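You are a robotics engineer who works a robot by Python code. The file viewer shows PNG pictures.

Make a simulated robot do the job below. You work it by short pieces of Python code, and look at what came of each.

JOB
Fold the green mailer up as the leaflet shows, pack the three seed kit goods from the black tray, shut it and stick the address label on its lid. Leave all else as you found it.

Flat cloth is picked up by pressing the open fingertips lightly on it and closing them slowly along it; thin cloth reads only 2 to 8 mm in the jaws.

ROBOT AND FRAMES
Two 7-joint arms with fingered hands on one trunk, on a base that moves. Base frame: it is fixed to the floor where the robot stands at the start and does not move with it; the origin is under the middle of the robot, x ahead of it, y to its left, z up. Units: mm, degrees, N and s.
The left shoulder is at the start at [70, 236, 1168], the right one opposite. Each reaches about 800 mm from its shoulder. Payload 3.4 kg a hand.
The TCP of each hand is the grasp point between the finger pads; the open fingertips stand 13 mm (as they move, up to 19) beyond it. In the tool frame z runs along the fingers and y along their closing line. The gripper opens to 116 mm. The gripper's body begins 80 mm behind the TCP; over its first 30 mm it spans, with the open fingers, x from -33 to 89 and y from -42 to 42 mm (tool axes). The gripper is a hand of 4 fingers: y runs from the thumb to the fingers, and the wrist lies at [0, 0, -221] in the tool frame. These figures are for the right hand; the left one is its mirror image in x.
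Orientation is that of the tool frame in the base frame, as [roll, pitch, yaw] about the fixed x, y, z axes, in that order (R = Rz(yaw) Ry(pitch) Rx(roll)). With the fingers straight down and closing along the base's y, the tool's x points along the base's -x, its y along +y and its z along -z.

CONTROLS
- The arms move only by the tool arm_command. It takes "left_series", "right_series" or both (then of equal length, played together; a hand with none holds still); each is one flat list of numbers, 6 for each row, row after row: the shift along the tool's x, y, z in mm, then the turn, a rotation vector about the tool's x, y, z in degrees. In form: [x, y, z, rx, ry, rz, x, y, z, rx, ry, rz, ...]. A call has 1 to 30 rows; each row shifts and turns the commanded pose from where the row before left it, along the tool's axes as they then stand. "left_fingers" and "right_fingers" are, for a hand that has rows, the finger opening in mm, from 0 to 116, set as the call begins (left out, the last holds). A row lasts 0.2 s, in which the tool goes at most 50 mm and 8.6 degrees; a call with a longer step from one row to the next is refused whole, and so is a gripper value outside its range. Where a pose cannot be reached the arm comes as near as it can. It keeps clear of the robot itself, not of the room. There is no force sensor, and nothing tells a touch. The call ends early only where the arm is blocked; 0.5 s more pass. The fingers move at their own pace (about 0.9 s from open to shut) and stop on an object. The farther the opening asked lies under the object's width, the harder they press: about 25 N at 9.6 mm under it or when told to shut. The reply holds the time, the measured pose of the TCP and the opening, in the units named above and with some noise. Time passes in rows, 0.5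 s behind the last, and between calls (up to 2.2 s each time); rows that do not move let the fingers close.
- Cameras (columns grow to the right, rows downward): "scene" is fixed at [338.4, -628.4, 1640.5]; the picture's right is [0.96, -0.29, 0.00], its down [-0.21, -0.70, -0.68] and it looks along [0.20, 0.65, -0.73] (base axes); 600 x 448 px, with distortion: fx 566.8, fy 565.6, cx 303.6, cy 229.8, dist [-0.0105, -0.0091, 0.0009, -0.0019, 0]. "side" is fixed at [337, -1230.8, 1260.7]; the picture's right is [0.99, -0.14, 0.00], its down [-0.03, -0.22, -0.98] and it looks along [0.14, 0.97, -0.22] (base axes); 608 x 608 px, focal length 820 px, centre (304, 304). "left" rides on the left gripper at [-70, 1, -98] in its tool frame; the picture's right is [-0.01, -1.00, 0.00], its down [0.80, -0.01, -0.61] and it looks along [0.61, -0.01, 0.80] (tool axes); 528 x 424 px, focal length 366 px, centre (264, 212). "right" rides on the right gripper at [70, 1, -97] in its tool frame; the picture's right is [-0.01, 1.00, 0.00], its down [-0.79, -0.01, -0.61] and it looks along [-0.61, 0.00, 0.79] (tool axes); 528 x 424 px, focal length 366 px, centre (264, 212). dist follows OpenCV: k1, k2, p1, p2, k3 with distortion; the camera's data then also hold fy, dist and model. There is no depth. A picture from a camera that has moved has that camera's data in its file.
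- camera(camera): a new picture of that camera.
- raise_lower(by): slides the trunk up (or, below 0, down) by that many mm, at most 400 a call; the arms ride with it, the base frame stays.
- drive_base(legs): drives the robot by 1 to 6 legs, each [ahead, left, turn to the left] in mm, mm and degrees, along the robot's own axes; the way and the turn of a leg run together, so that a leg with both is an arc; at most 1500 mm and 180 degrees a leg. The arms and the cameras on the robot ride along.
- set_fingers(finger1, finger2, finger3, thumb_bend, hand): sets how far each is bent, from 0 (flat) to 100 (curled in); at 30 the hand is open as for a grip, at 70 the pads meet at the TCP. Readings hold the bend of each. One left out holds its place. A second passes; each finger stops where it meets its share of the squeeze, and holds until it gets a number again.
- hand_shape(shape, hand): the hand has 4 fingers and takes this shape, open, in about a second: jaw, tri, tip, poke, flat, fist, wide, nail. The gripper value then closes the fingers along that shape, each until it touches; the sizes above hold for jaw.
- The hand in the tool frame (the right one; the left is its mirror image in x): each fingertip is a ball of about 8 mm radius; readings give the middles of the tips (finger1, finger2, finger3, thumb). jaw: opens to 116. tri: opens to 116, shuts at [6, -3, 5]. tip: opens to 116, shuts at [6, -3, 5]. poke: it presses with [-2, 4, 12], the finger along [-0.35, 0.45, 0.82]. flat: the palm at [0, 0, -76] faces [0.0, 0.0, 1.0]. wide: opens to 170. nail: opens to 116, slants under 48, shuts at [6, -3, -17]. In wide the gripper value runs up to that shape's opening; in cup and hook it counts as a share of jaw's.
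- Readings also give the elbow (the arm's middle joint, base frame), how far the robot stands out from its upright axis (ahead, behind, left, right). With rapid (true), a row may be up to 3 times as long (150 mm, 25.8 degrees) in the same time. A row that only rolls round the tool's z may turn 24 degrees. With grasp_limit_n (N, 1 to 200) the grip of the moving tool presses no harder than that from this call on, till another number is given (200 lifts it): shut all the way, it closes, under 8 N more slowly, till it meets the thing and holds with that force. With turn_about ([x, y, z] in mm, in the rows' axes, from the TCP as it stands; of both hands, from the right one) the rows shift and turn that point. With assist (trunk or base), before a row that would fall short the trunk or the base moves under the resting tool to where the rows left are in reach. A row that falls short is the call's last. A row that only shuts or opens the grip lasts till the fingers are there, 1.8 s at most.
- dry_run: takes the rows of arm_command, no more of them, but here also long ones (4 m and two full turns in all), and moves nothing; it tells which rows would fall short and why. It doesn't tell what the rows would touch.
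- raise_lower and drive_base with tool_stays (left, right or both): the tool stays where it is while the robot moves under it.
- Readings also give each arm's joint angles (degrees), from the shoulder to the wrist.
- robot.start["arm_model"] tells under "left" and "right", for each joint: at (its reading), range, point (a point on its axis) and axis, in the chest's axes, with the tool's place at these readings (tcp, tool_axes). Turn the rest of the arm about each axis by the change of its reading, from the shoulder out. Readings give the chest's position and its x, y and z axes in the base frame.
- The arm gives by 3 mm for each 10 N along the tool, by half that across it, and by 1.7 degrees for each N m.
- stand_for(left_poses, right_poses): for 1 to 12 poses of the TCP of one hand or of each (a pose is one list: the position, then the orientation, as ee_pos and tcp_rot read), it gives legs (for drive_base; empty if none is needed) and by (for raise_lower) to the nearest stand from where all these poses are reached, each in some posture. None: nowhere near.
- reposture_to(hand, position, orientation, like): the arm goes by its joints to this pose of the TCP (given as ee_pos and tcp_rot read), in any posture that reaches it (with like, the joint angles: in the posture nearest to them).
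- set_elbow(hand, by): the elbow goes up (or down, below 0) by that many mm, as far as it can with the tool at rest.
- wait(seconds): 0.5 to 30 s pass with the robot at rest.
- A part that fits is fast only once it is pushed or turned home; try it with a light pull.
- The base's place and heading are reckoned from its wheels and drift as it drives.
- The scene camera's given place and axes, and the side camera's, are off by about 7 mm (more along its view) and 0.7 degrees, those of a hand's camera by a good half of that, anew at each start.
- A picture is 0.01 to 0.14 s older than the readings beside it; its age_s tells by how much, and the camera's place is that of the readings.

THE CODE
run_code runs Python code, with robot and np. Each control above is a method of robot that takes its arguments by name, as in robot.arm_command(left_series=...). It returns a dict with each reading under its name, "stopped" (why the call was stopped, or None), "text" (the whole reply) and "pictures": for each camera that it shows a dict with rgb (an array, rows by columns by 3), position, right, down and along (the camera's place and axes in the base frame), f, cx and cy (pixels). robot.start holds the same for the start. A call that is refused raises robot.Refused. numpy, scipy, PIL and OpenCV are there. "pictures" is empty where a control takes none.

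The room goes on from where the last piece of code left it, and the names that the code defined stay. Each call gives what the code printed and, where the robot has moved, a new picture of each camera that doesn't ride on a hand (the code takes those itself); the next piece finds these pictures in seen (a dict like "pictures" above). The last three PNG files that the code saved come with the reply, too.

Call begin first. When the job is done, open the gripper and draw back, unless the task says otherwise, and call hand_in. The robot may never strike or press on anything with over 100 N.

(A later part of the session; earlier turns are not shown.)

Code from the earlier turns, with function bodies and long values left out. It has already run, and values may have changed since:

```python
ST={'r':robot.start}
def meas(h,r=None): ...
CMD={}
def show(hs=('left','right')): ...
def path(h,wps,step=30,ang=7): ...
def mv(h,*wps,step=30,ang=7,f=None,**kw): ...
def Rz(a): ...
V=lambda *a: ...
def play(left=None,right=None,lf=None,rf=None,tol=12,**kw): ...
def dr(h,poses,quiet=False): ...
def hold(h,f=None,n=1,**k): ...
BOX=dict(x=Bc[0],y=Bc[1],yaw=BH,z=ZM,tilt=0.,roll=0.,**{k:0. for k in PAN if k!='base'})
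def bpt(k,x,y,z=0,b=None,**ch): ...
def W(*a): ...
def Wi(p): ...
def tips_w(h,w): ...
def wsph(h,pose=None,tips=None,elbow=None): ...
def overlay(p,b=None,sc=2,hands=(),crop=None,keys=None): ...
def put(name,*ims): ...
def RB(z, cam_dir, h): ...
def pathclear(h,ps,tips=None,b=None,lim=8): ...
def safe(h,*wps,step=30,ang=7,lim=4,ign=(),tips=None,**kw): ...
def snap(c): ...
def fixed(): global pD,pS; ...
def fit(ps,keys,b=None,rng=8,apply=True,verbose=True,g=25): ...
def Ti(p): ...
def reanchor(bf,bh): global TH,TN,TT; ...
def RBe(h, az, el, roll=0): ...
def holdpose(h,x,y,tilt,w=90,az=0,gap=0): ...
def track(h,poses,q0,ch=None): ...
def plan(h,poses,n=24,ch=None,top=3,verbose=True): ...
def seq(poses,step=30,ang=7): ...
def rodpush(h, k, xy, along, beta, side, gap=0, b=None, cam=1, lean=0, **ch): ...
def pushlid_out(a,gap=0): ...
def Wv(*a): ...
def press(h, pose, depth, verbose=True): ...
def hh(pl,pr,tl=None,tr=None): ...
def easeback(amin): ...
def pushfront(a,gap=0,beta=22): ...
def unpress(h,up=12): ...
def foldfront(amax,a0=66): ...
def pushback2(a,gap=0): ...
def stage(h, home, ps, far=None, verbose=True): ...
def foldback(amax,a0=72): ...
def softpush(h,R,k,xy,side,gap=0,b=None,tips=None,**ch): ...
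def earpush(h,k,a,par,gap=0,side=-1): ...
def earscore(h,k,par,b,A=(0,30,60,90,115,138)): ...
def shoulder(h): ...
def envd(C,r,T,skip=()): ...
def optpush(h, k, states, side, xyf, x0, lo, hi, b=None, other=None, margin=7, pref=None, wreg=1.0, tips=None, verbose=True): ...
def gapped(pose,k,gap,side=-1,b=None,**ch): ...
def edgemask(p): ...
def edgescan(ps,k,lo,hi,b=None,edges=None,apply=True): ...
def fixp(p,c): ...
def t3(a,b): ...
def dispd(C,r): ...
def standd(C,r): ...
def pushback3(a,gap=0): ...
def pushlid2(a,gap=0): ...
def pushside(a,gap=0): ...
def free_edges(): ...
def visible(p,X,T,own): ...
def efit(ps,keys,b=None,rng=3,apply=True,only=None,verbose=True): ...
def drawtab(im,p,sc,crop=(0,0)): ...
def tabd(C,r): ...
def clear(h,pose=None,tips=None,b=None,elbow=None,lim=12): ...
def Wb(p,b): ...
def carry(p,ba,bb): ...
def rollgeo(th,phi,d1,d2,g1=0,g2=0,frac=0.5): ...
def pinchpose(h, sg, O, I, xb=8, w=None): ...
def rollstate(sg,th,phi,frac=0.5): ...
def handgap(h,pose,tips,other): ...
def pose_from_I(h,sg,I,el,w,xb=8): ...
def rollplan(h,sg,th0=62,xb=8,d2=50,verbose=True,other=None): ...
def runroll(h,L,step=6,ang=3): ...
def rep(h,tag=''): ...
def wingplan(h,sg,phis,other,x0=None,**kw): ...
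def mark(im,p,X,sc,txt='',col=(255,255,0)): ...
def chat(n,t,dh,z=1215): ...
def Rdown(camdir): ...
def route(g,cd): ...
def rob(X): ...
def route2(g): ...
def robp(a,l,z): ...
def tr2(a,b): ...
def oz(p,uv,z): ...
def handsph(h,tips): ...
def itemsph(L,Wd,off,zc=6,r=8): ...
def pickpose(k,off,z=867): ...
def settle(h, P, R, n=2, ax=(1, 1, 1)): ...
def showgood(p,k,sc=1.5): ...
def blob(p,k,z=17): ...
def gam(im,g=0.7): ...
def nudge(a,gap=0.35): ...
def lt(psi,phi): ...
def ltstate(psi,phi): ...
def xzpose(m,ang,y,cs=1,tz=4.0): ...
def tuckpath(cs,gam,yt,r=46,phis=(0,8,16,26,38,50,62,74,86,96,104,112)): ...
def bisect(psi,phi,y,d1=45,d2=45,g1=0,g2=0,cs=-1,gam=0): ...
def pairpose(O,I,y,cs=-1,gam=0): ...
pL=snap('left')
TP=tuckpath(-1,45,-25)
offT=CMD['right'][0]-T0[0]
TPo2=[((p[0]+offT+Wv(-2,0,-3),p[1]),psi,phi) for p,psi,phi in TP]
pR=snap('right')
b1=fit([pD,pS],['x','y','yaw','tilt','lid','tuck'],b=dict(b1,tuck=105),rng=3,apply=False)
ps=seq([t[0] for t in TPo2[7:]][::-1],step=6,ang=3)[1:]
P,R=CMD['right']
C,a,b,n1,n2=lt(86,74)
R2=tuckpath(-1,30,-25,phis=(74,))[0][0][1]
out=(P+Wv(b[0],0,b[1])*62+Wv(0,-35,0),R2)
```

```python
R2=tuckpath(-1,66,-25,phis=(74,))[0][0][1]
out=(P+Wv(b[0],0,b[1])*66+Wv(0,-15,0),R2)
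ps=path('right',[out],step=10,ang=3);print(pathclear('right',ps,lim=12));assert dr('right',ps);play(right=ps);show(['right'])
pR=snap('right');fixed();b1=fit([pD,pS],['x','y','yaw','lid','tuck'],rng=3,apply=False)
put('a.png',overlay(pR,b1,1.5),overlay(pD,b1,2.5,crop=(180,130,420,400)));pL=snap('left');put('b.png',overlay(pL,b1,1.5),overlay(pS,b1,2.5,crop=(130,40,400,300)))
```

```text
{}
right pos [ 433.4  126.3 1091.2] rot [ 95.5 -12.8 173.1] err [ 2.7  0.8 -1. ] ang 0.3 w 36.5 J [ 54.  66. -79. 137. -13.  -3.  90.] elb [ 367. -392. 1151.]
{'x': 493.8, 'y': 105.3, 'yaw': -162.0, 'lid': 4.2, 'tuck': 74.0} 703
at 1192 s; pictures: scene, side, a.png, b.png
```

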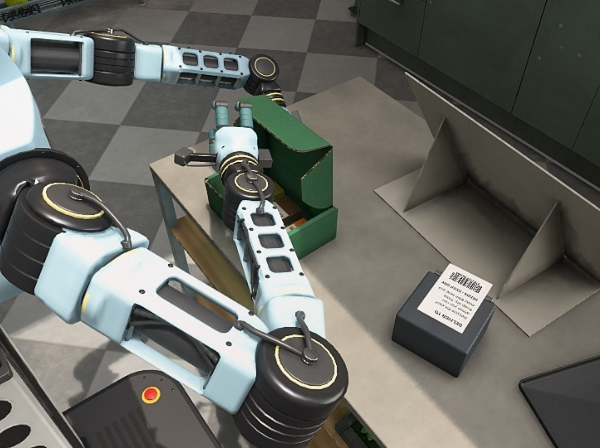

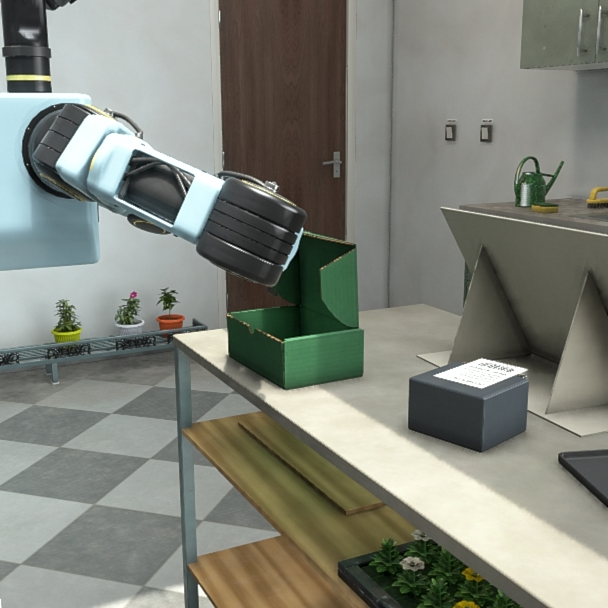

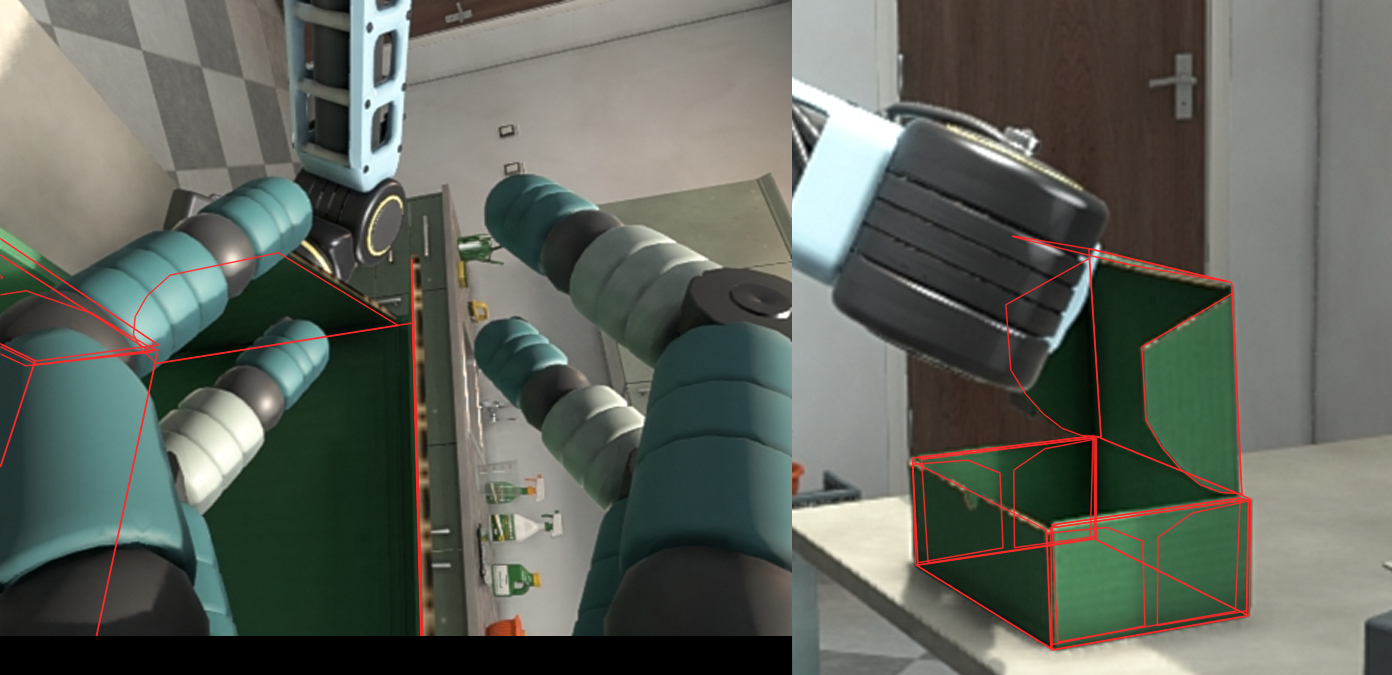

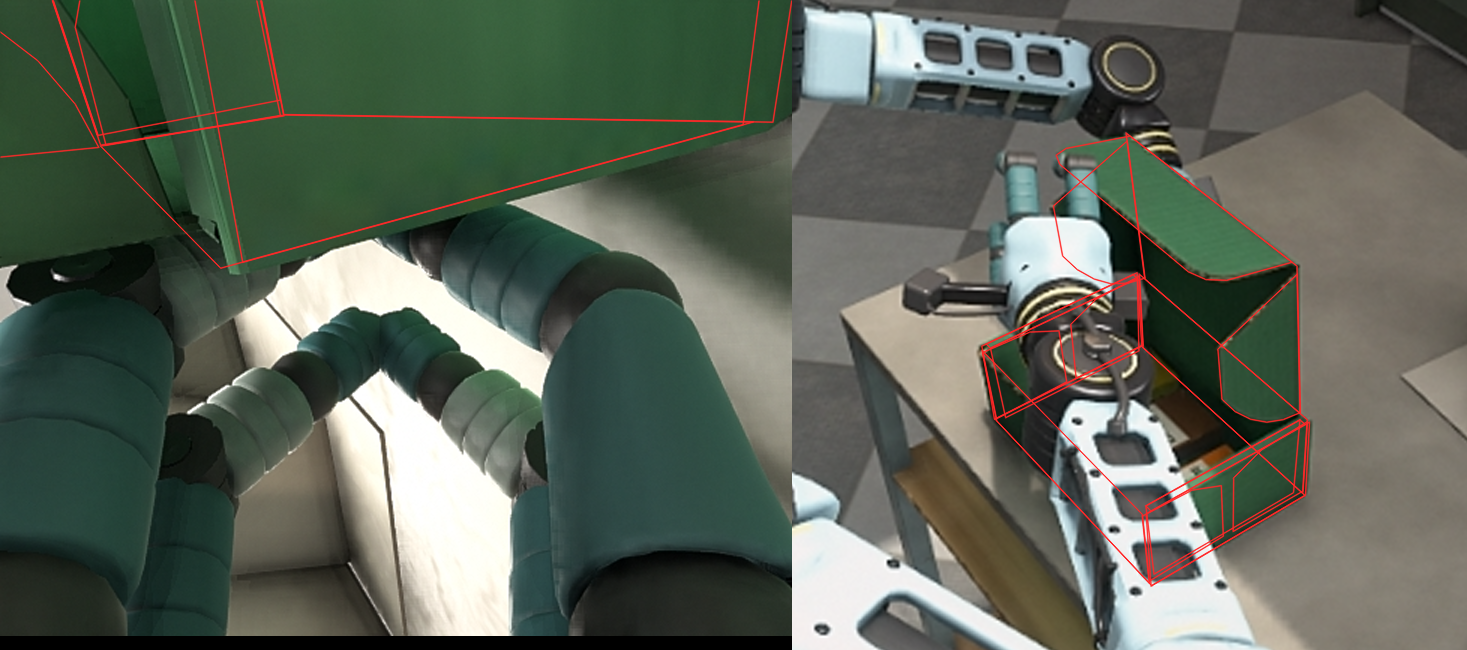

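```python
BOX.update(x=492.6,y=104.9,yaw=-162.1,lid=4.2,tuck=74)
YC=-30
def fromI(psi,phi,ang,w,g=0,d2=45):
    C,a,b,n1,n2=lt(psi,phi);I=C+d2*b+(9.4+g)*n2;z=V(np.cos(np.radians(ang)),np.sin(np.radians(ang)));e=V(-z[1],z[0])
    return pairpose(I-e*(w+16),I,YC)
CL=[(fromI(86,74,-74,67,g),86,74) for g in (30,8,0)]+[(fromI(psi,75,np.interp(psi,[60,86],[-67.5,-74]),67),psi,75) for psi in (80,73,66)]
CL+=[(bisect(psi,phi,YC),psi,phi) for psi,phi in [(60,75),(54,86),(48,98),(43,107),(38,112),(33,112),(28,112),(24,110)]]
CL=[(c[0],c[1],psi,phi,c[2]) for c,psi,phi in CL]
ls=wsph('left',elbow=ST['r']['left_elbow'])
for p,w,psi,phi,ang in CL: print(psi,phi,Wi(p[0]).round(),round(w),round(ang),clear('right',p,tips_w('right',w),ltstate(psi,phi),lim=7),handgap('right',p,tips_w('right',w),ls)[0])
vR=[(W(55,-30,275),RB(V(0,-0.8,-1),V(1,-0.6,0.5),'right')),(W(20,-30,310),RB(V(0,-0.1,-1),V(0.2,-1,0),'right')),(CL[0][0][0]+V(0,0,10),CL[0][0][1])]
ps=path('right',vR);print(pathclear('right',ps,tips_w('right',50),lim=12));print(dr('right',ps+seq([vR[-1]]+[c[0] for c in CL])[1:]))
```

```text
86 74 [-68. -30. 259.] 67 -74 {} 125.3
86 74 [-63. -30. 238.] 67 -74 {} 107.0
86 74 [-62. -30. 230.] 67 -74 {'tuck': (0.4, 'tip3-')} 100.6
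80 75 [-45. -30. 222.] 67 -72 {'tuck': (0.4, 'tip2-')} 95.6
73 75 [-27. -30. 211.] 67 -71 {'tuck': (0.4, 'tip2-')} 86.9
66 75 [-10. -30. 199.] 67 -69 {'tuck': (0.4, 'tip3-')} 79.3
60 75 [  4. -30. 186.] 67 -68 {'lid': (0.4, 'tip0-'), 'tuck': (0.4, 'tip2-')} 74.7
54 86 [ 14. -30. 173.] 63 -79 {'lid': (0.4, 'tip1-'), 'tuck': (0.4, 'tip2-')} 76.7
48 98 [ 21. -30. 160.] 57 -91 {'lid': (0.4, 'tip1-'), 'tuck': (0.4, 'tip2-')} 78.6
43 107 [ 26. -30. 149.] 53 -101 {'lid': (0.4, 'tip0-'), 'tuck': (0.4, 'tip2-')} 80.2
38 112 [ 30. -30. 139.] 50 -108 {'lid': (0.4, 'tip1-'), 'tuck': (0.4, 'tip3-')} 81.9
33 112 [ 35. -30. 130.] 50 -113 {'lid': (0.4, 'tip0-'), 'tuck': (0.4, 'tip2-')} 83.4
28 112 [ 39. -30. 120.] 50 -118 {'lid': (0.4, 'tip0-'), 'tuck': (0.4, 'tip3-')} 85.0
24 110 [ 42. -30. 113.] 51 -121 {'front': (6.7, 'tip3+'), 'lid': (0.4, 'tip1-'), 'tuck': (0.4, 'tip2-')} 86.2
{}
True
at 1192 s; pictures: scene, side
```

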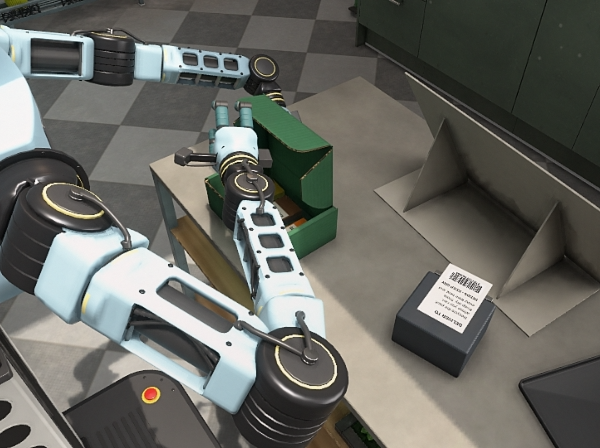

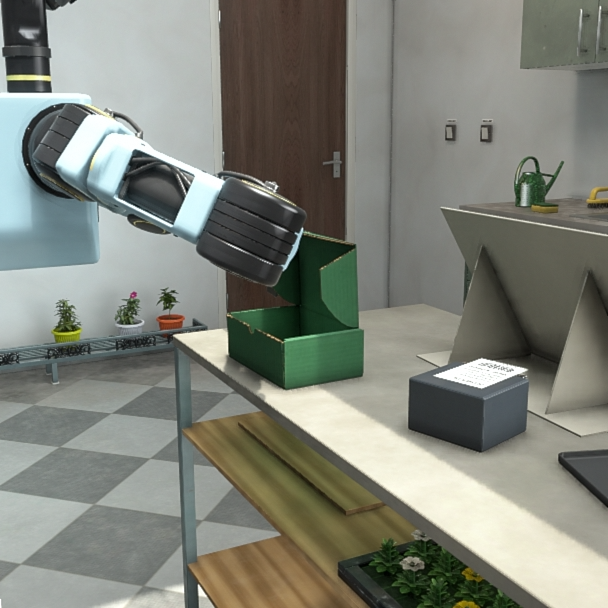

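```python
safe('right',*vR,lim=10);hold('right',67,2,grasp_limit_n=12);runroll.w['right']=67
ps=seq([CMD['right']]+[c[0] for c in CL[:6]],step=6,ang=3)[1:];play(right=ps);rep('right','66');show(['right'])
def lookc(psi,phi,keys=('x','y','yaw','lid','tuck')):
    global b1,pR,pL
    pR=snap('right');pL=snap('left');fixed();b1=fit([pD,pS],list(keys),b=ltstate(psi,phi),rng=3,apply=False)
    print('psi',round(180-b1['back']-b1['lid'],1),'tip',Wb(bpt('tuck',-362,0,b=b1),b1).round(1))
    put('a.png',overlay(pR,b1,1.5,keys=['lid','tuck','front','wingM','wingP']),overlay(pD,b1,4,crop=(205,230,385,395),keys=['lid','tuck','front','wingP','sideP']))
    put('b.png',overlay(pL,False,1.5),overlay(pD,False,4,crop=(205,230,385,395)))
lookc(66,75)
```

```text
66 w 68.7 pos [-12.1 -29.8 199. ] err [-2.3  0.2  0.5] tips y [-48.6, -10.5, -10.6, -48.6] z [180.1, 180.6, 209.5, 209.3]
right pos [ 495.  137. 1050.] rot [-159.1    0.3  107.9] err [2.2 0.5 0.5] ang 0.3 w 68.7 J [ 101.    7. -101.   64.  121.  -99.   55.] elb [ 449. -122. 1269.]
{'x': 493.9, 'y': 105.6, 'yaw': -161.6, 'lid': 18.0, 'tuck': 78.4} 2296
psi 72.5 tip [ 41.4   0.  204.7]
at 1204 s; pictures: scene, side, a.png, b.png
```

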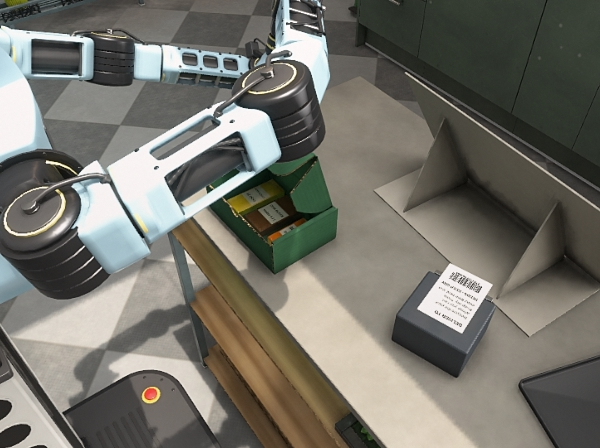

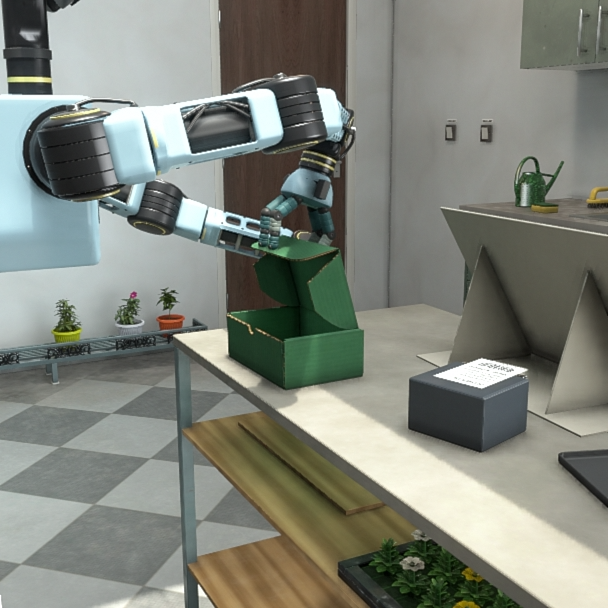

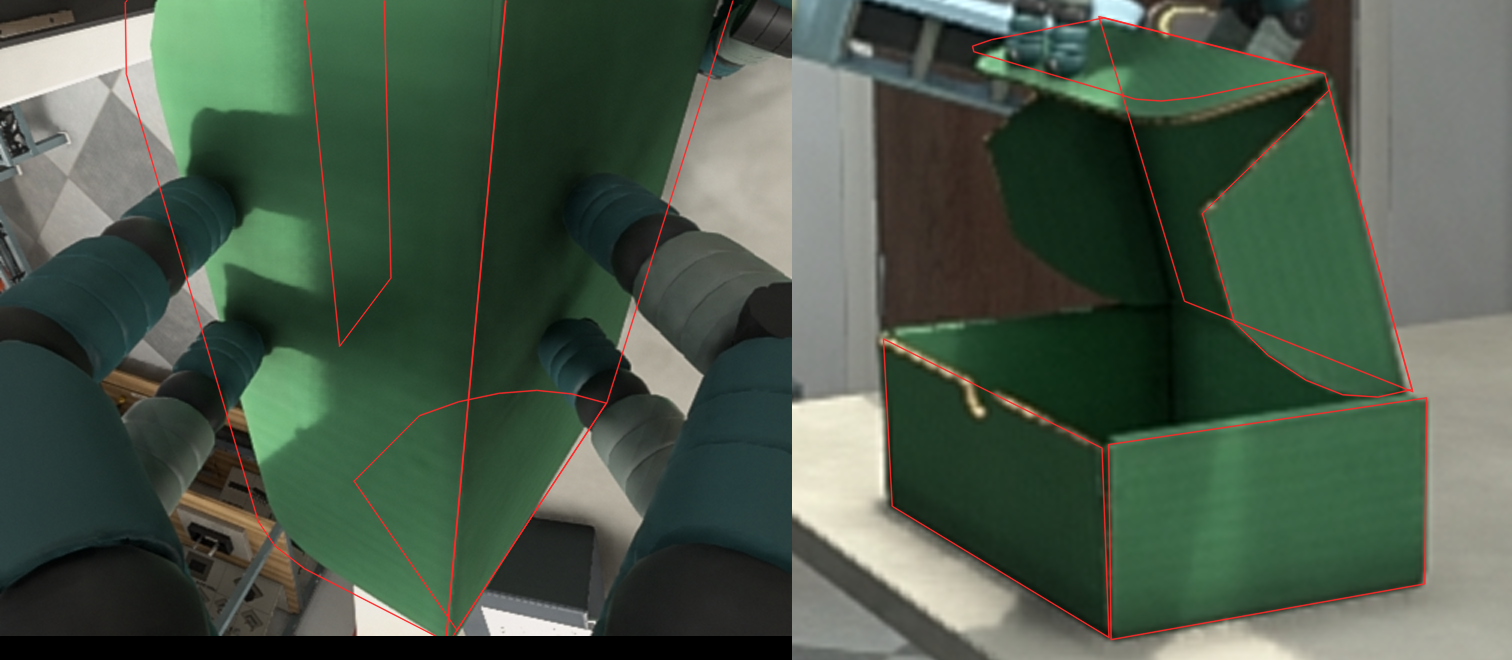

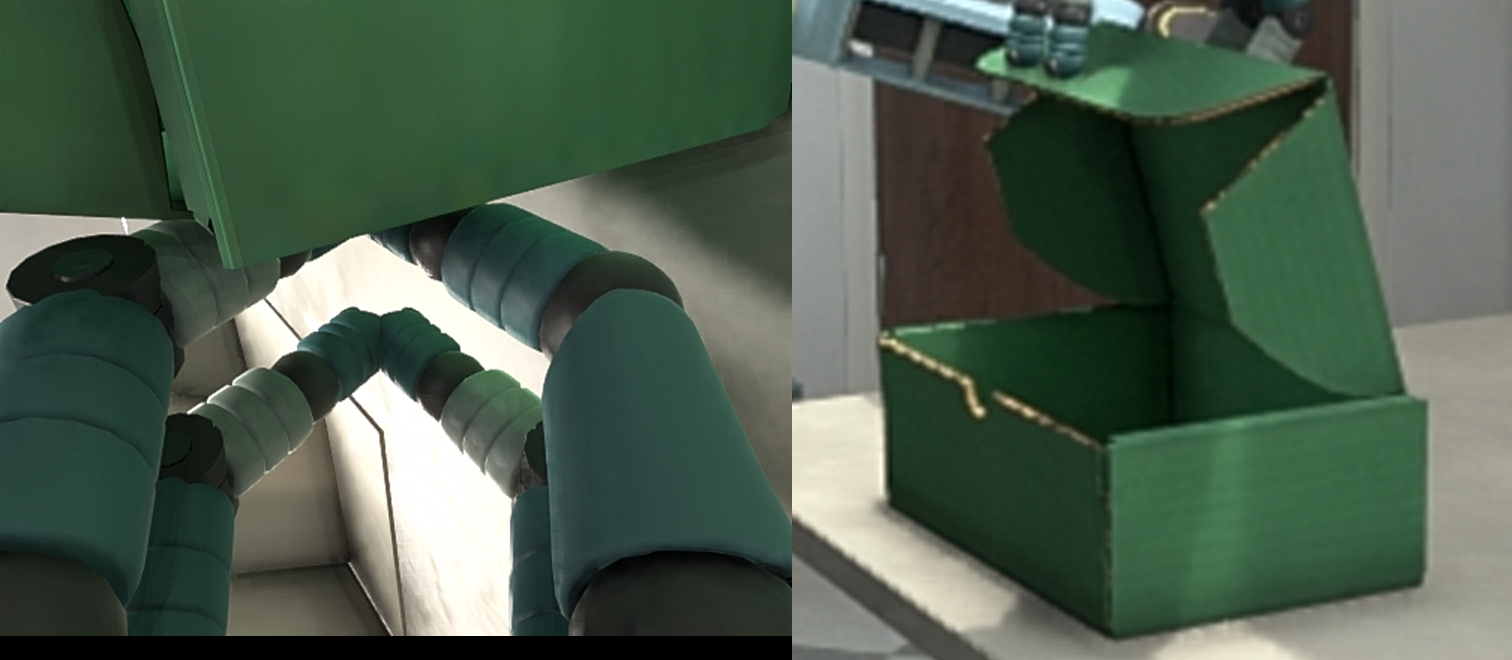

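```python
def runcl(L,step=5,ang=3):
    for p,w,psi,phi,_ in L:
        f=None if abs(w-runroll.w['right'])<3.2 else w
        if f is not None: runroll.w['right']=f
        play(right=seq([CMD['right'],p],step=step,ang=ang)[1:],rf=f)
        tp=np.array(ST['r']['right_fingertips'])
        print(psi,phi,'cmd',round(runroll.w['right'],1),'w',ST['r']['right_gripper_width'],'tipgap',round(tp[:2,1].mean()-tp[2:,1].mean()-16,1),'err',(Rz(BOX['yaw']).T@(meas('right')[0]-CMD['right'][0])).round(1))
runcl(CL[6:9])
def lookc(psi,phi,keys=('lid','tuck')):
    global b1,pR,pL
    pR=snap('right');pL=snap('left');fixed();b1=fit([pD],list(keys),b=ltstate(psi,phi),rng=3,apply=False)
    print('psi',round(180-b1['back']-b1['lid'],1),'tip',Wb(bpt('tuck',-362,0,b=b1),b1).round(1))
    put('a.png',overlay(pR,b1,1.5,keys=['lid','tuck','front']),overlay(pD,b1,4,crop=(205,230,385,395),keys=['lid','tuck','front','wingP','sideP']))
    put('b.png',overlay(pL,False,1.5),overlay(pD,False,4,crop=(205,230,385,395)))
lookc(48,98)
```

```text
60 75 cmd 67 w 66.7 tipgap 67.8 err [-1.9 -0.1  1.1]
54 86 cmd 62.6 w 57.6 tipgap 57.4 err [-3.3  0.3  0.3]
48 98 cmd 57.2 w 54.1 tipgap 52.9 err [-1.4  0.7 -0.2]
{'lid': 44.0, 'tuck': 98.4} 281
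psi 46.5 tip [ 68.6   0.  123.3]
at 1208 s; pictures: scene, side, a.png, b.png
```

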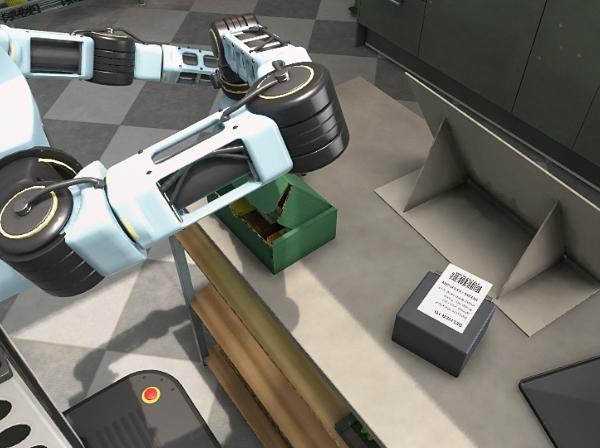

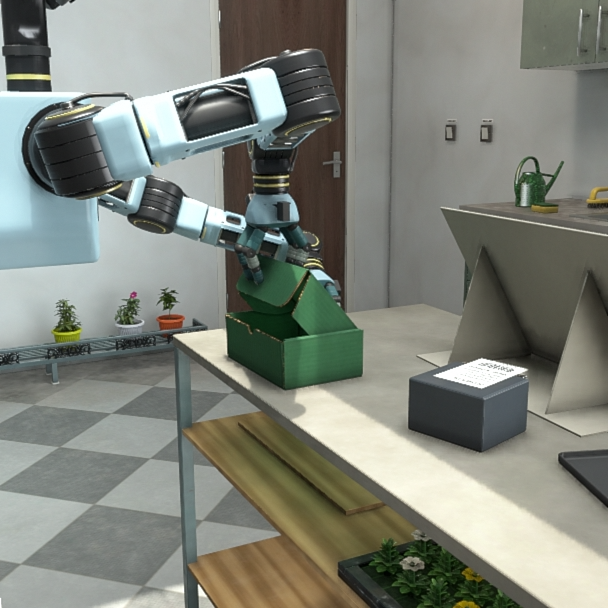

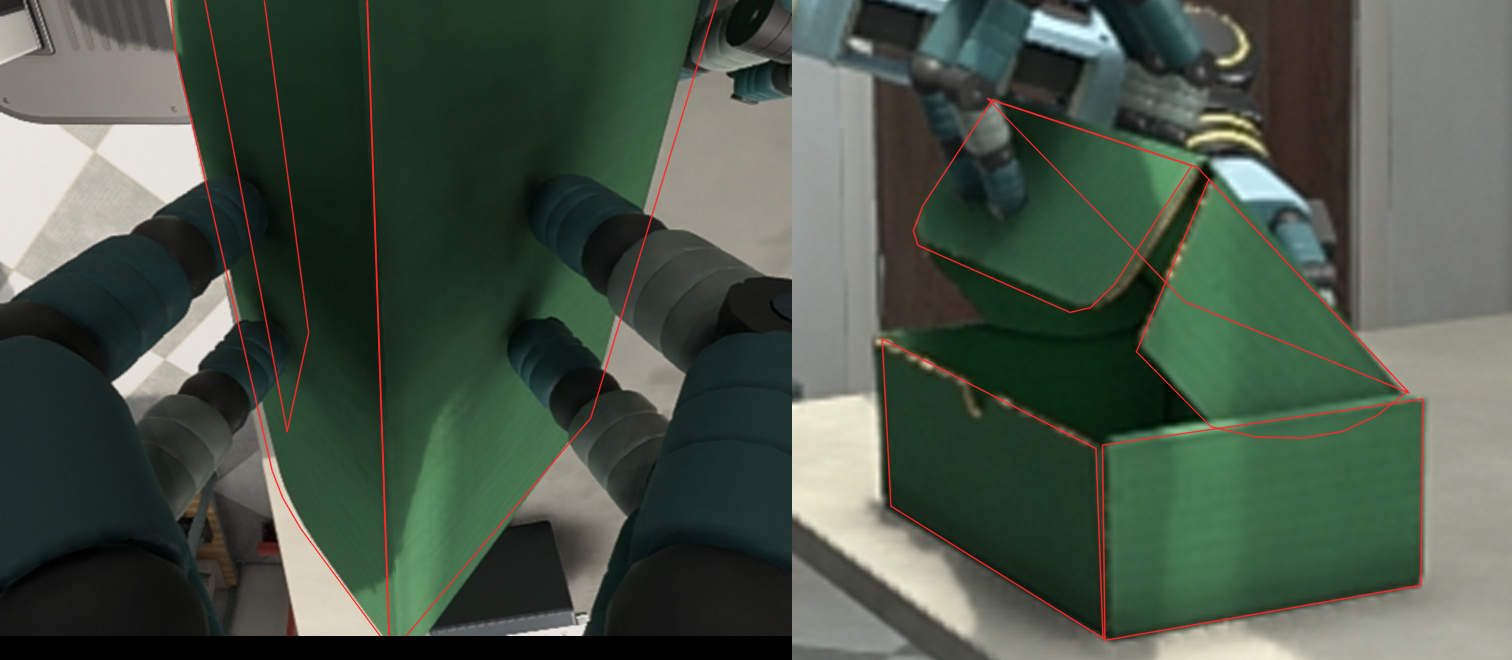

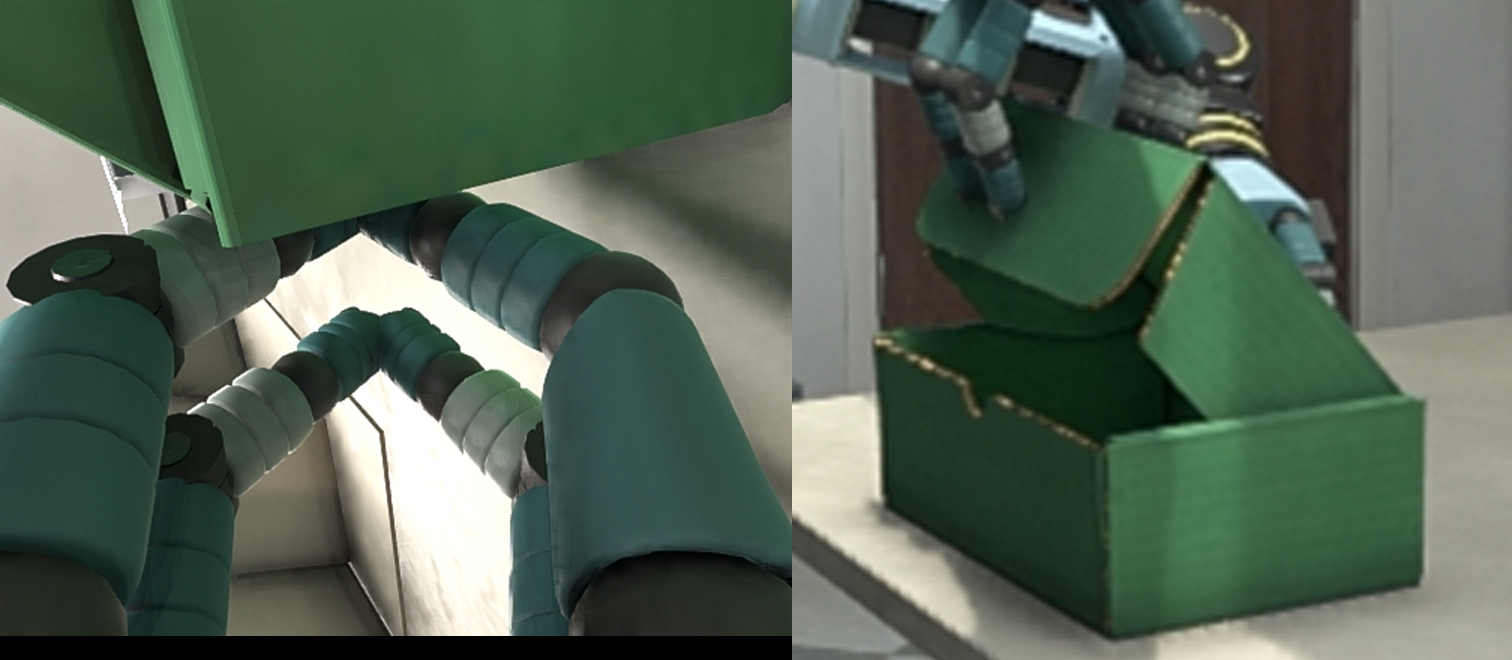

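```python
runcl(CL[9:11])
lookc(38,112,keys=('x','y','yaw','lid','tuck'))
```

```text
43 107 cmd 52.6 w 49.5 tipgap 49.6 err [0.2 1.  1.2]
38 112 cmd 52.6 w 51.3 tipgap 51.2 err [-1.   1.6  0. ]
{'x': 493.5, 'y': 104.0, 'yaw': -161.6, 'lid': 51.6, 'tuck': 113.8} 307
psi 38.9 tip [55.6 -0.  96.9]
at 1211 s; pictures: scene, side, a.png, b.png
```

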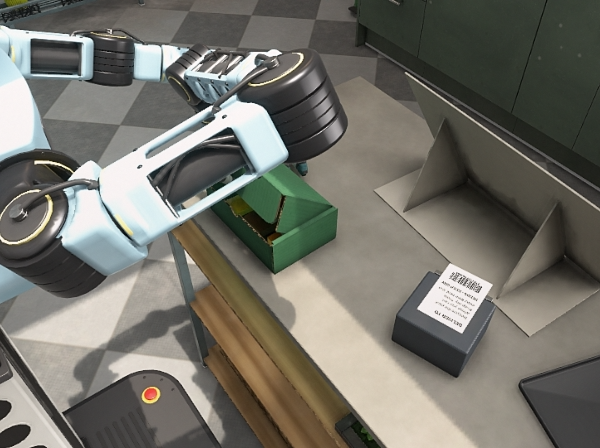

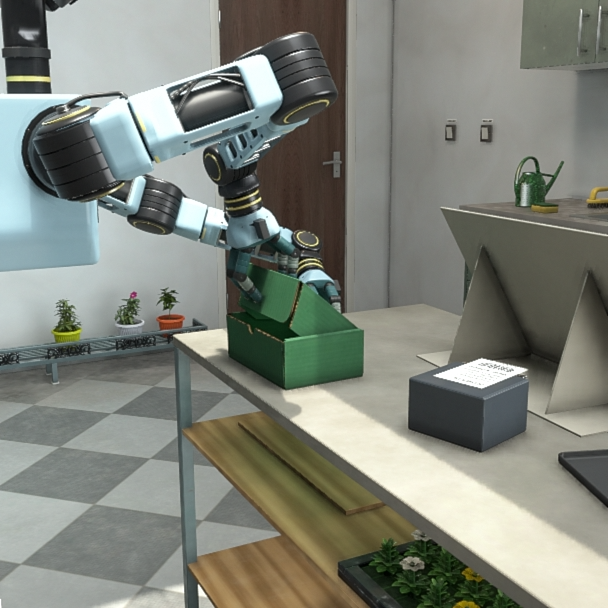

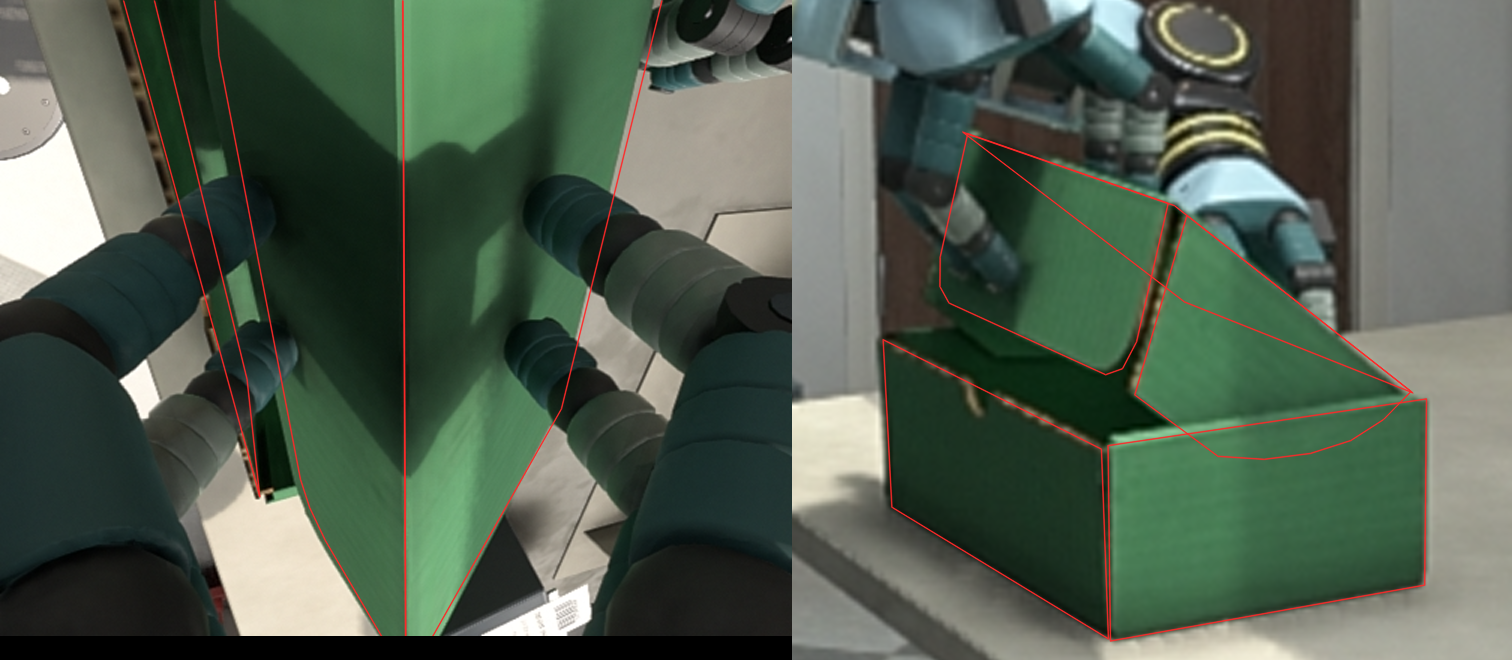

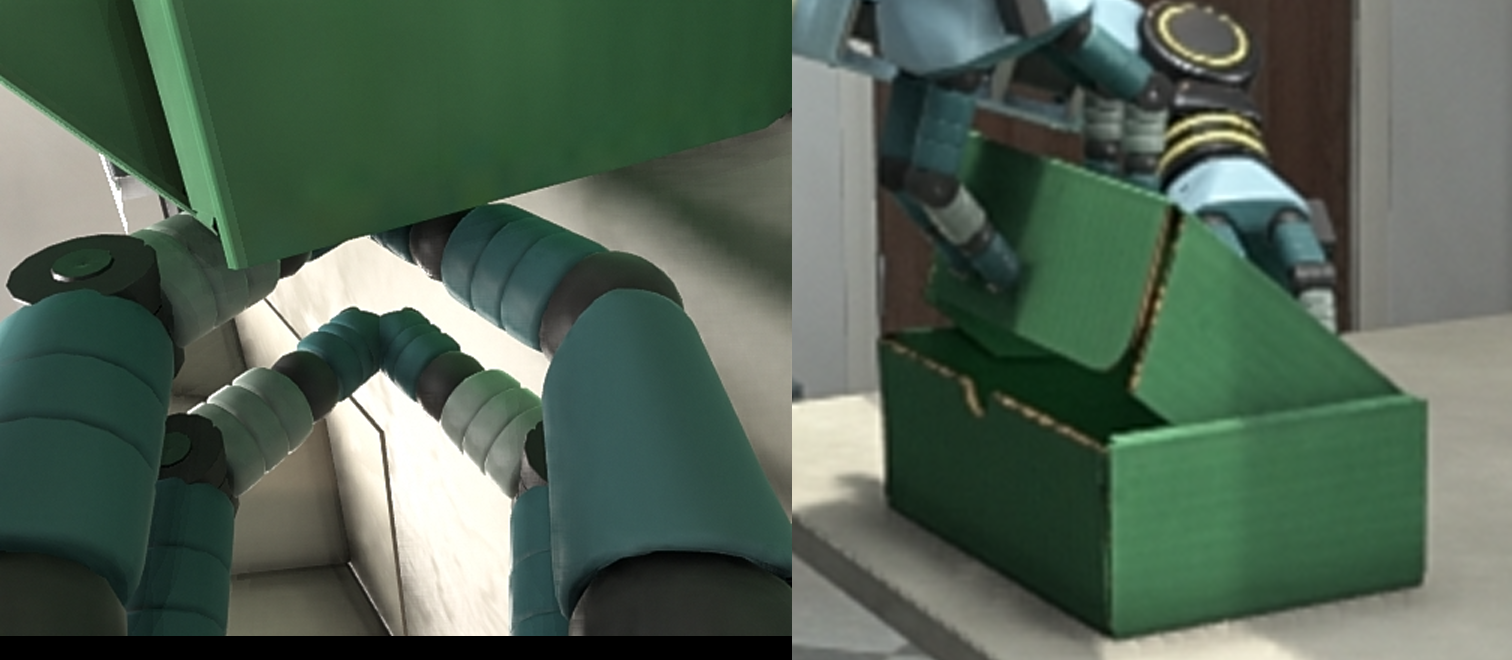

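```python
runcl(CL[11:])
lookc(24,110,keys=('x','y','yaw','lid','tuck'))
```

```text
33 112 cmd 52.6 w 51.3 tipgap 52.8 err [-1.8  0.3  0.8]
28 112 cmd 52.6 w 51.5 tipgap 52.8 err [-1.8  2.   1. ]
24 110 cmd 52.6 w 51.7 tipgap 53.5 err [-1.2  0.4  1.7]
{'x': 494.0, 'y': 105.6, 'yaw': -161.4, 'lid': 64.6, 'tuck': 108.3} 375
psi 25.9 tip [63.2 -0.  68.2]
at 1214 s; pictures: scene, side, a.png, b.png
```

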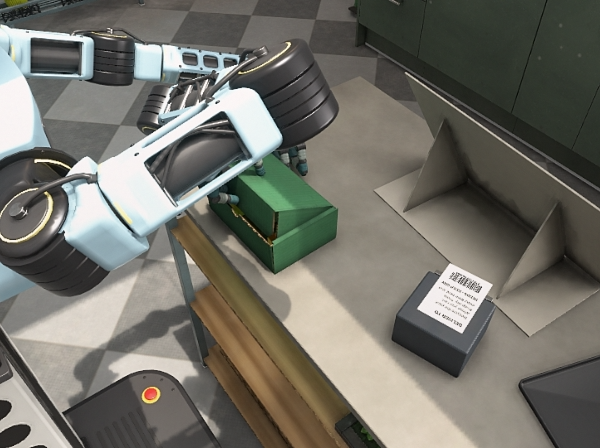

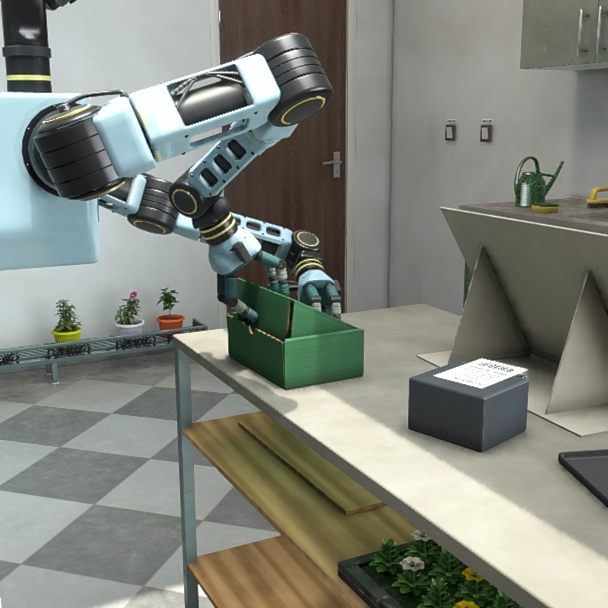

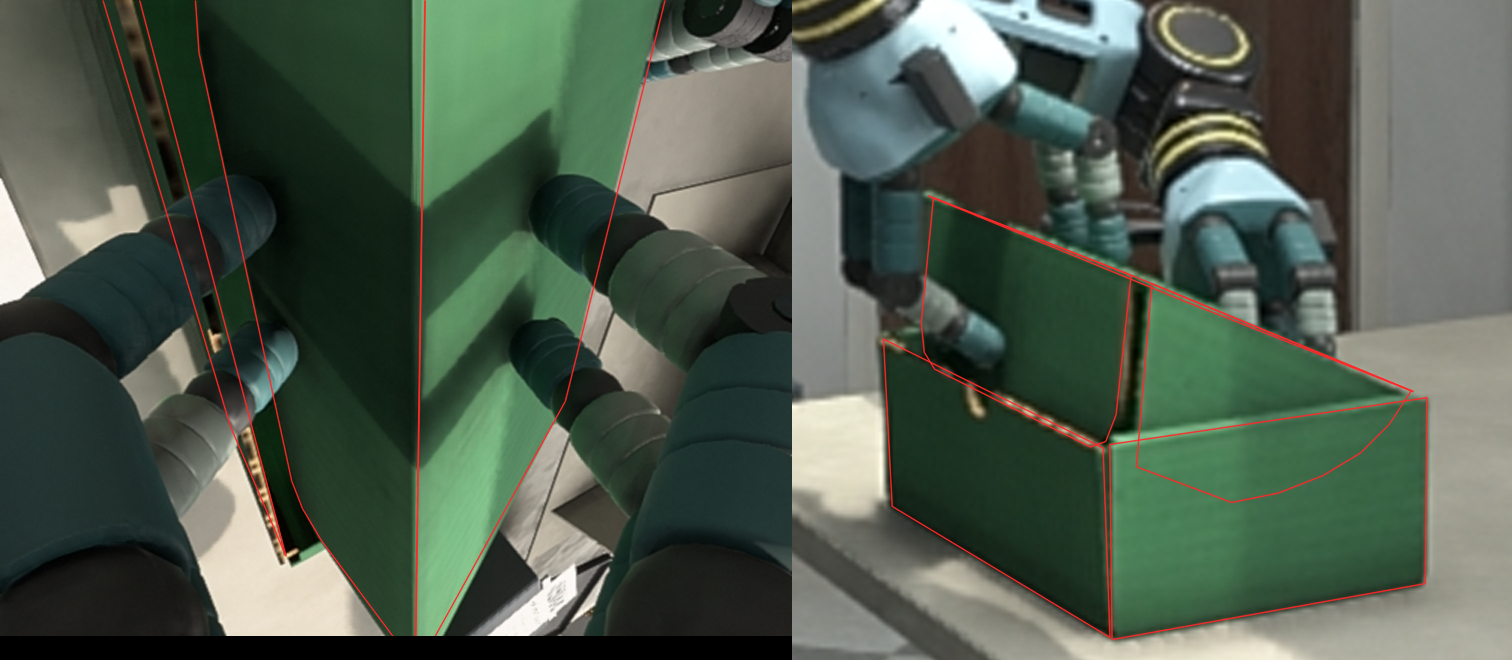

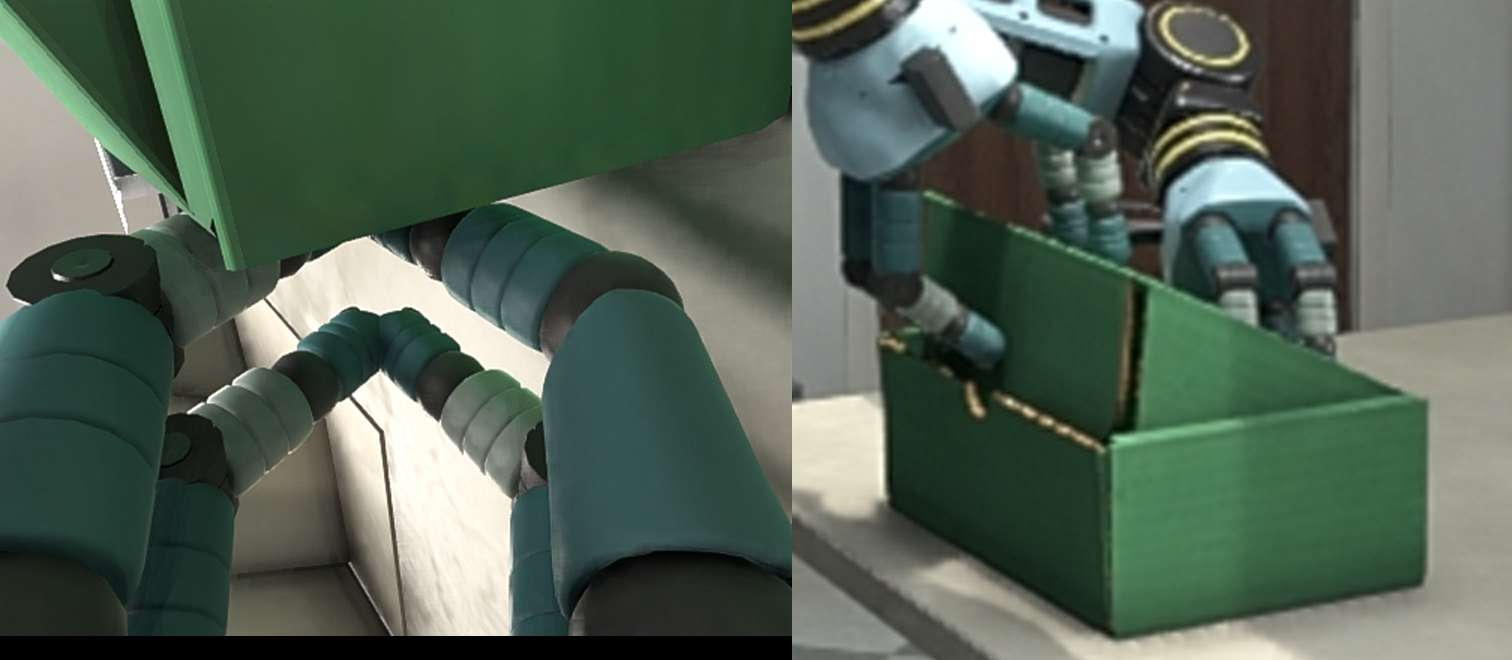

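```python
def fromO(psi,ang,w=52.6,d1=45,g=0):
    C,a,b,n1,n2=lt(psi,90);O=C-d1*a+(9.4+g)*n1;z=V(np.cos(np.radians(ang)),np.sin(np.radians(ang)));e=V(-z[1],z[0])
    return pairpose(O,O+e*(w+16),YC)[0]
SC=[(fromO(psi,ang),psi) for psi,ang in [(23,-114),(21.5,-104),(19,-94),(15,-88),(10,-86),(5,-86),(1.5,-86)]]
for p,psi in SC: print(psi,Wi(p[0]).round(),clear('right',p,None,ltstate(psi,min(90+psi*0.65,105)),lim=7))
ps=seq([CMD['right']]+[s[0] for s in SC],step=4,ang=3)[1:];assert dr('right',ps);play(right=ps);rep('right')
lookc(2,91,keys=('x','y','yaw','lid'))
```

```text
23 [ 45. -30. 115.] {'lid': (1.8, 'tip1-'), 'tuck': (3.3, 'tip3-')}
21.5 [ 47. -30. 119.] {'lid': (1.8, 'tip1-')}
19 [ 49. -30. 121.] {'lid': (1.7, 'tip1-')}
15 [ 51. -30. 118.] {'lid': (1.6, 'tip1-')}
10 [ 54. -30. 112.] {'lid': (1.5, 'tip1-')}
5 [ 56. -30. 104.] {'lid': (1.4, 'tip1-')}
1.5 [ 56. -30.  98.] {'lid': (1.4, 'tip1-')}
 w 52.2 pos [ 55.  -29.3  99.1] err [-1.5  0.7  1.3] tips y [-48.4, -9.4, -9.7, -48.3] z [91.9, 92.5, 95.8, 97.3]
{'x': 493.7, 'y': 104.1, 'yaw': -161.6, 'lid': 90.2} 182
psi 0.3 tip [66.9  0.   7.2]
at 1218 s; pictures: scene, side, a.png, b.png
```

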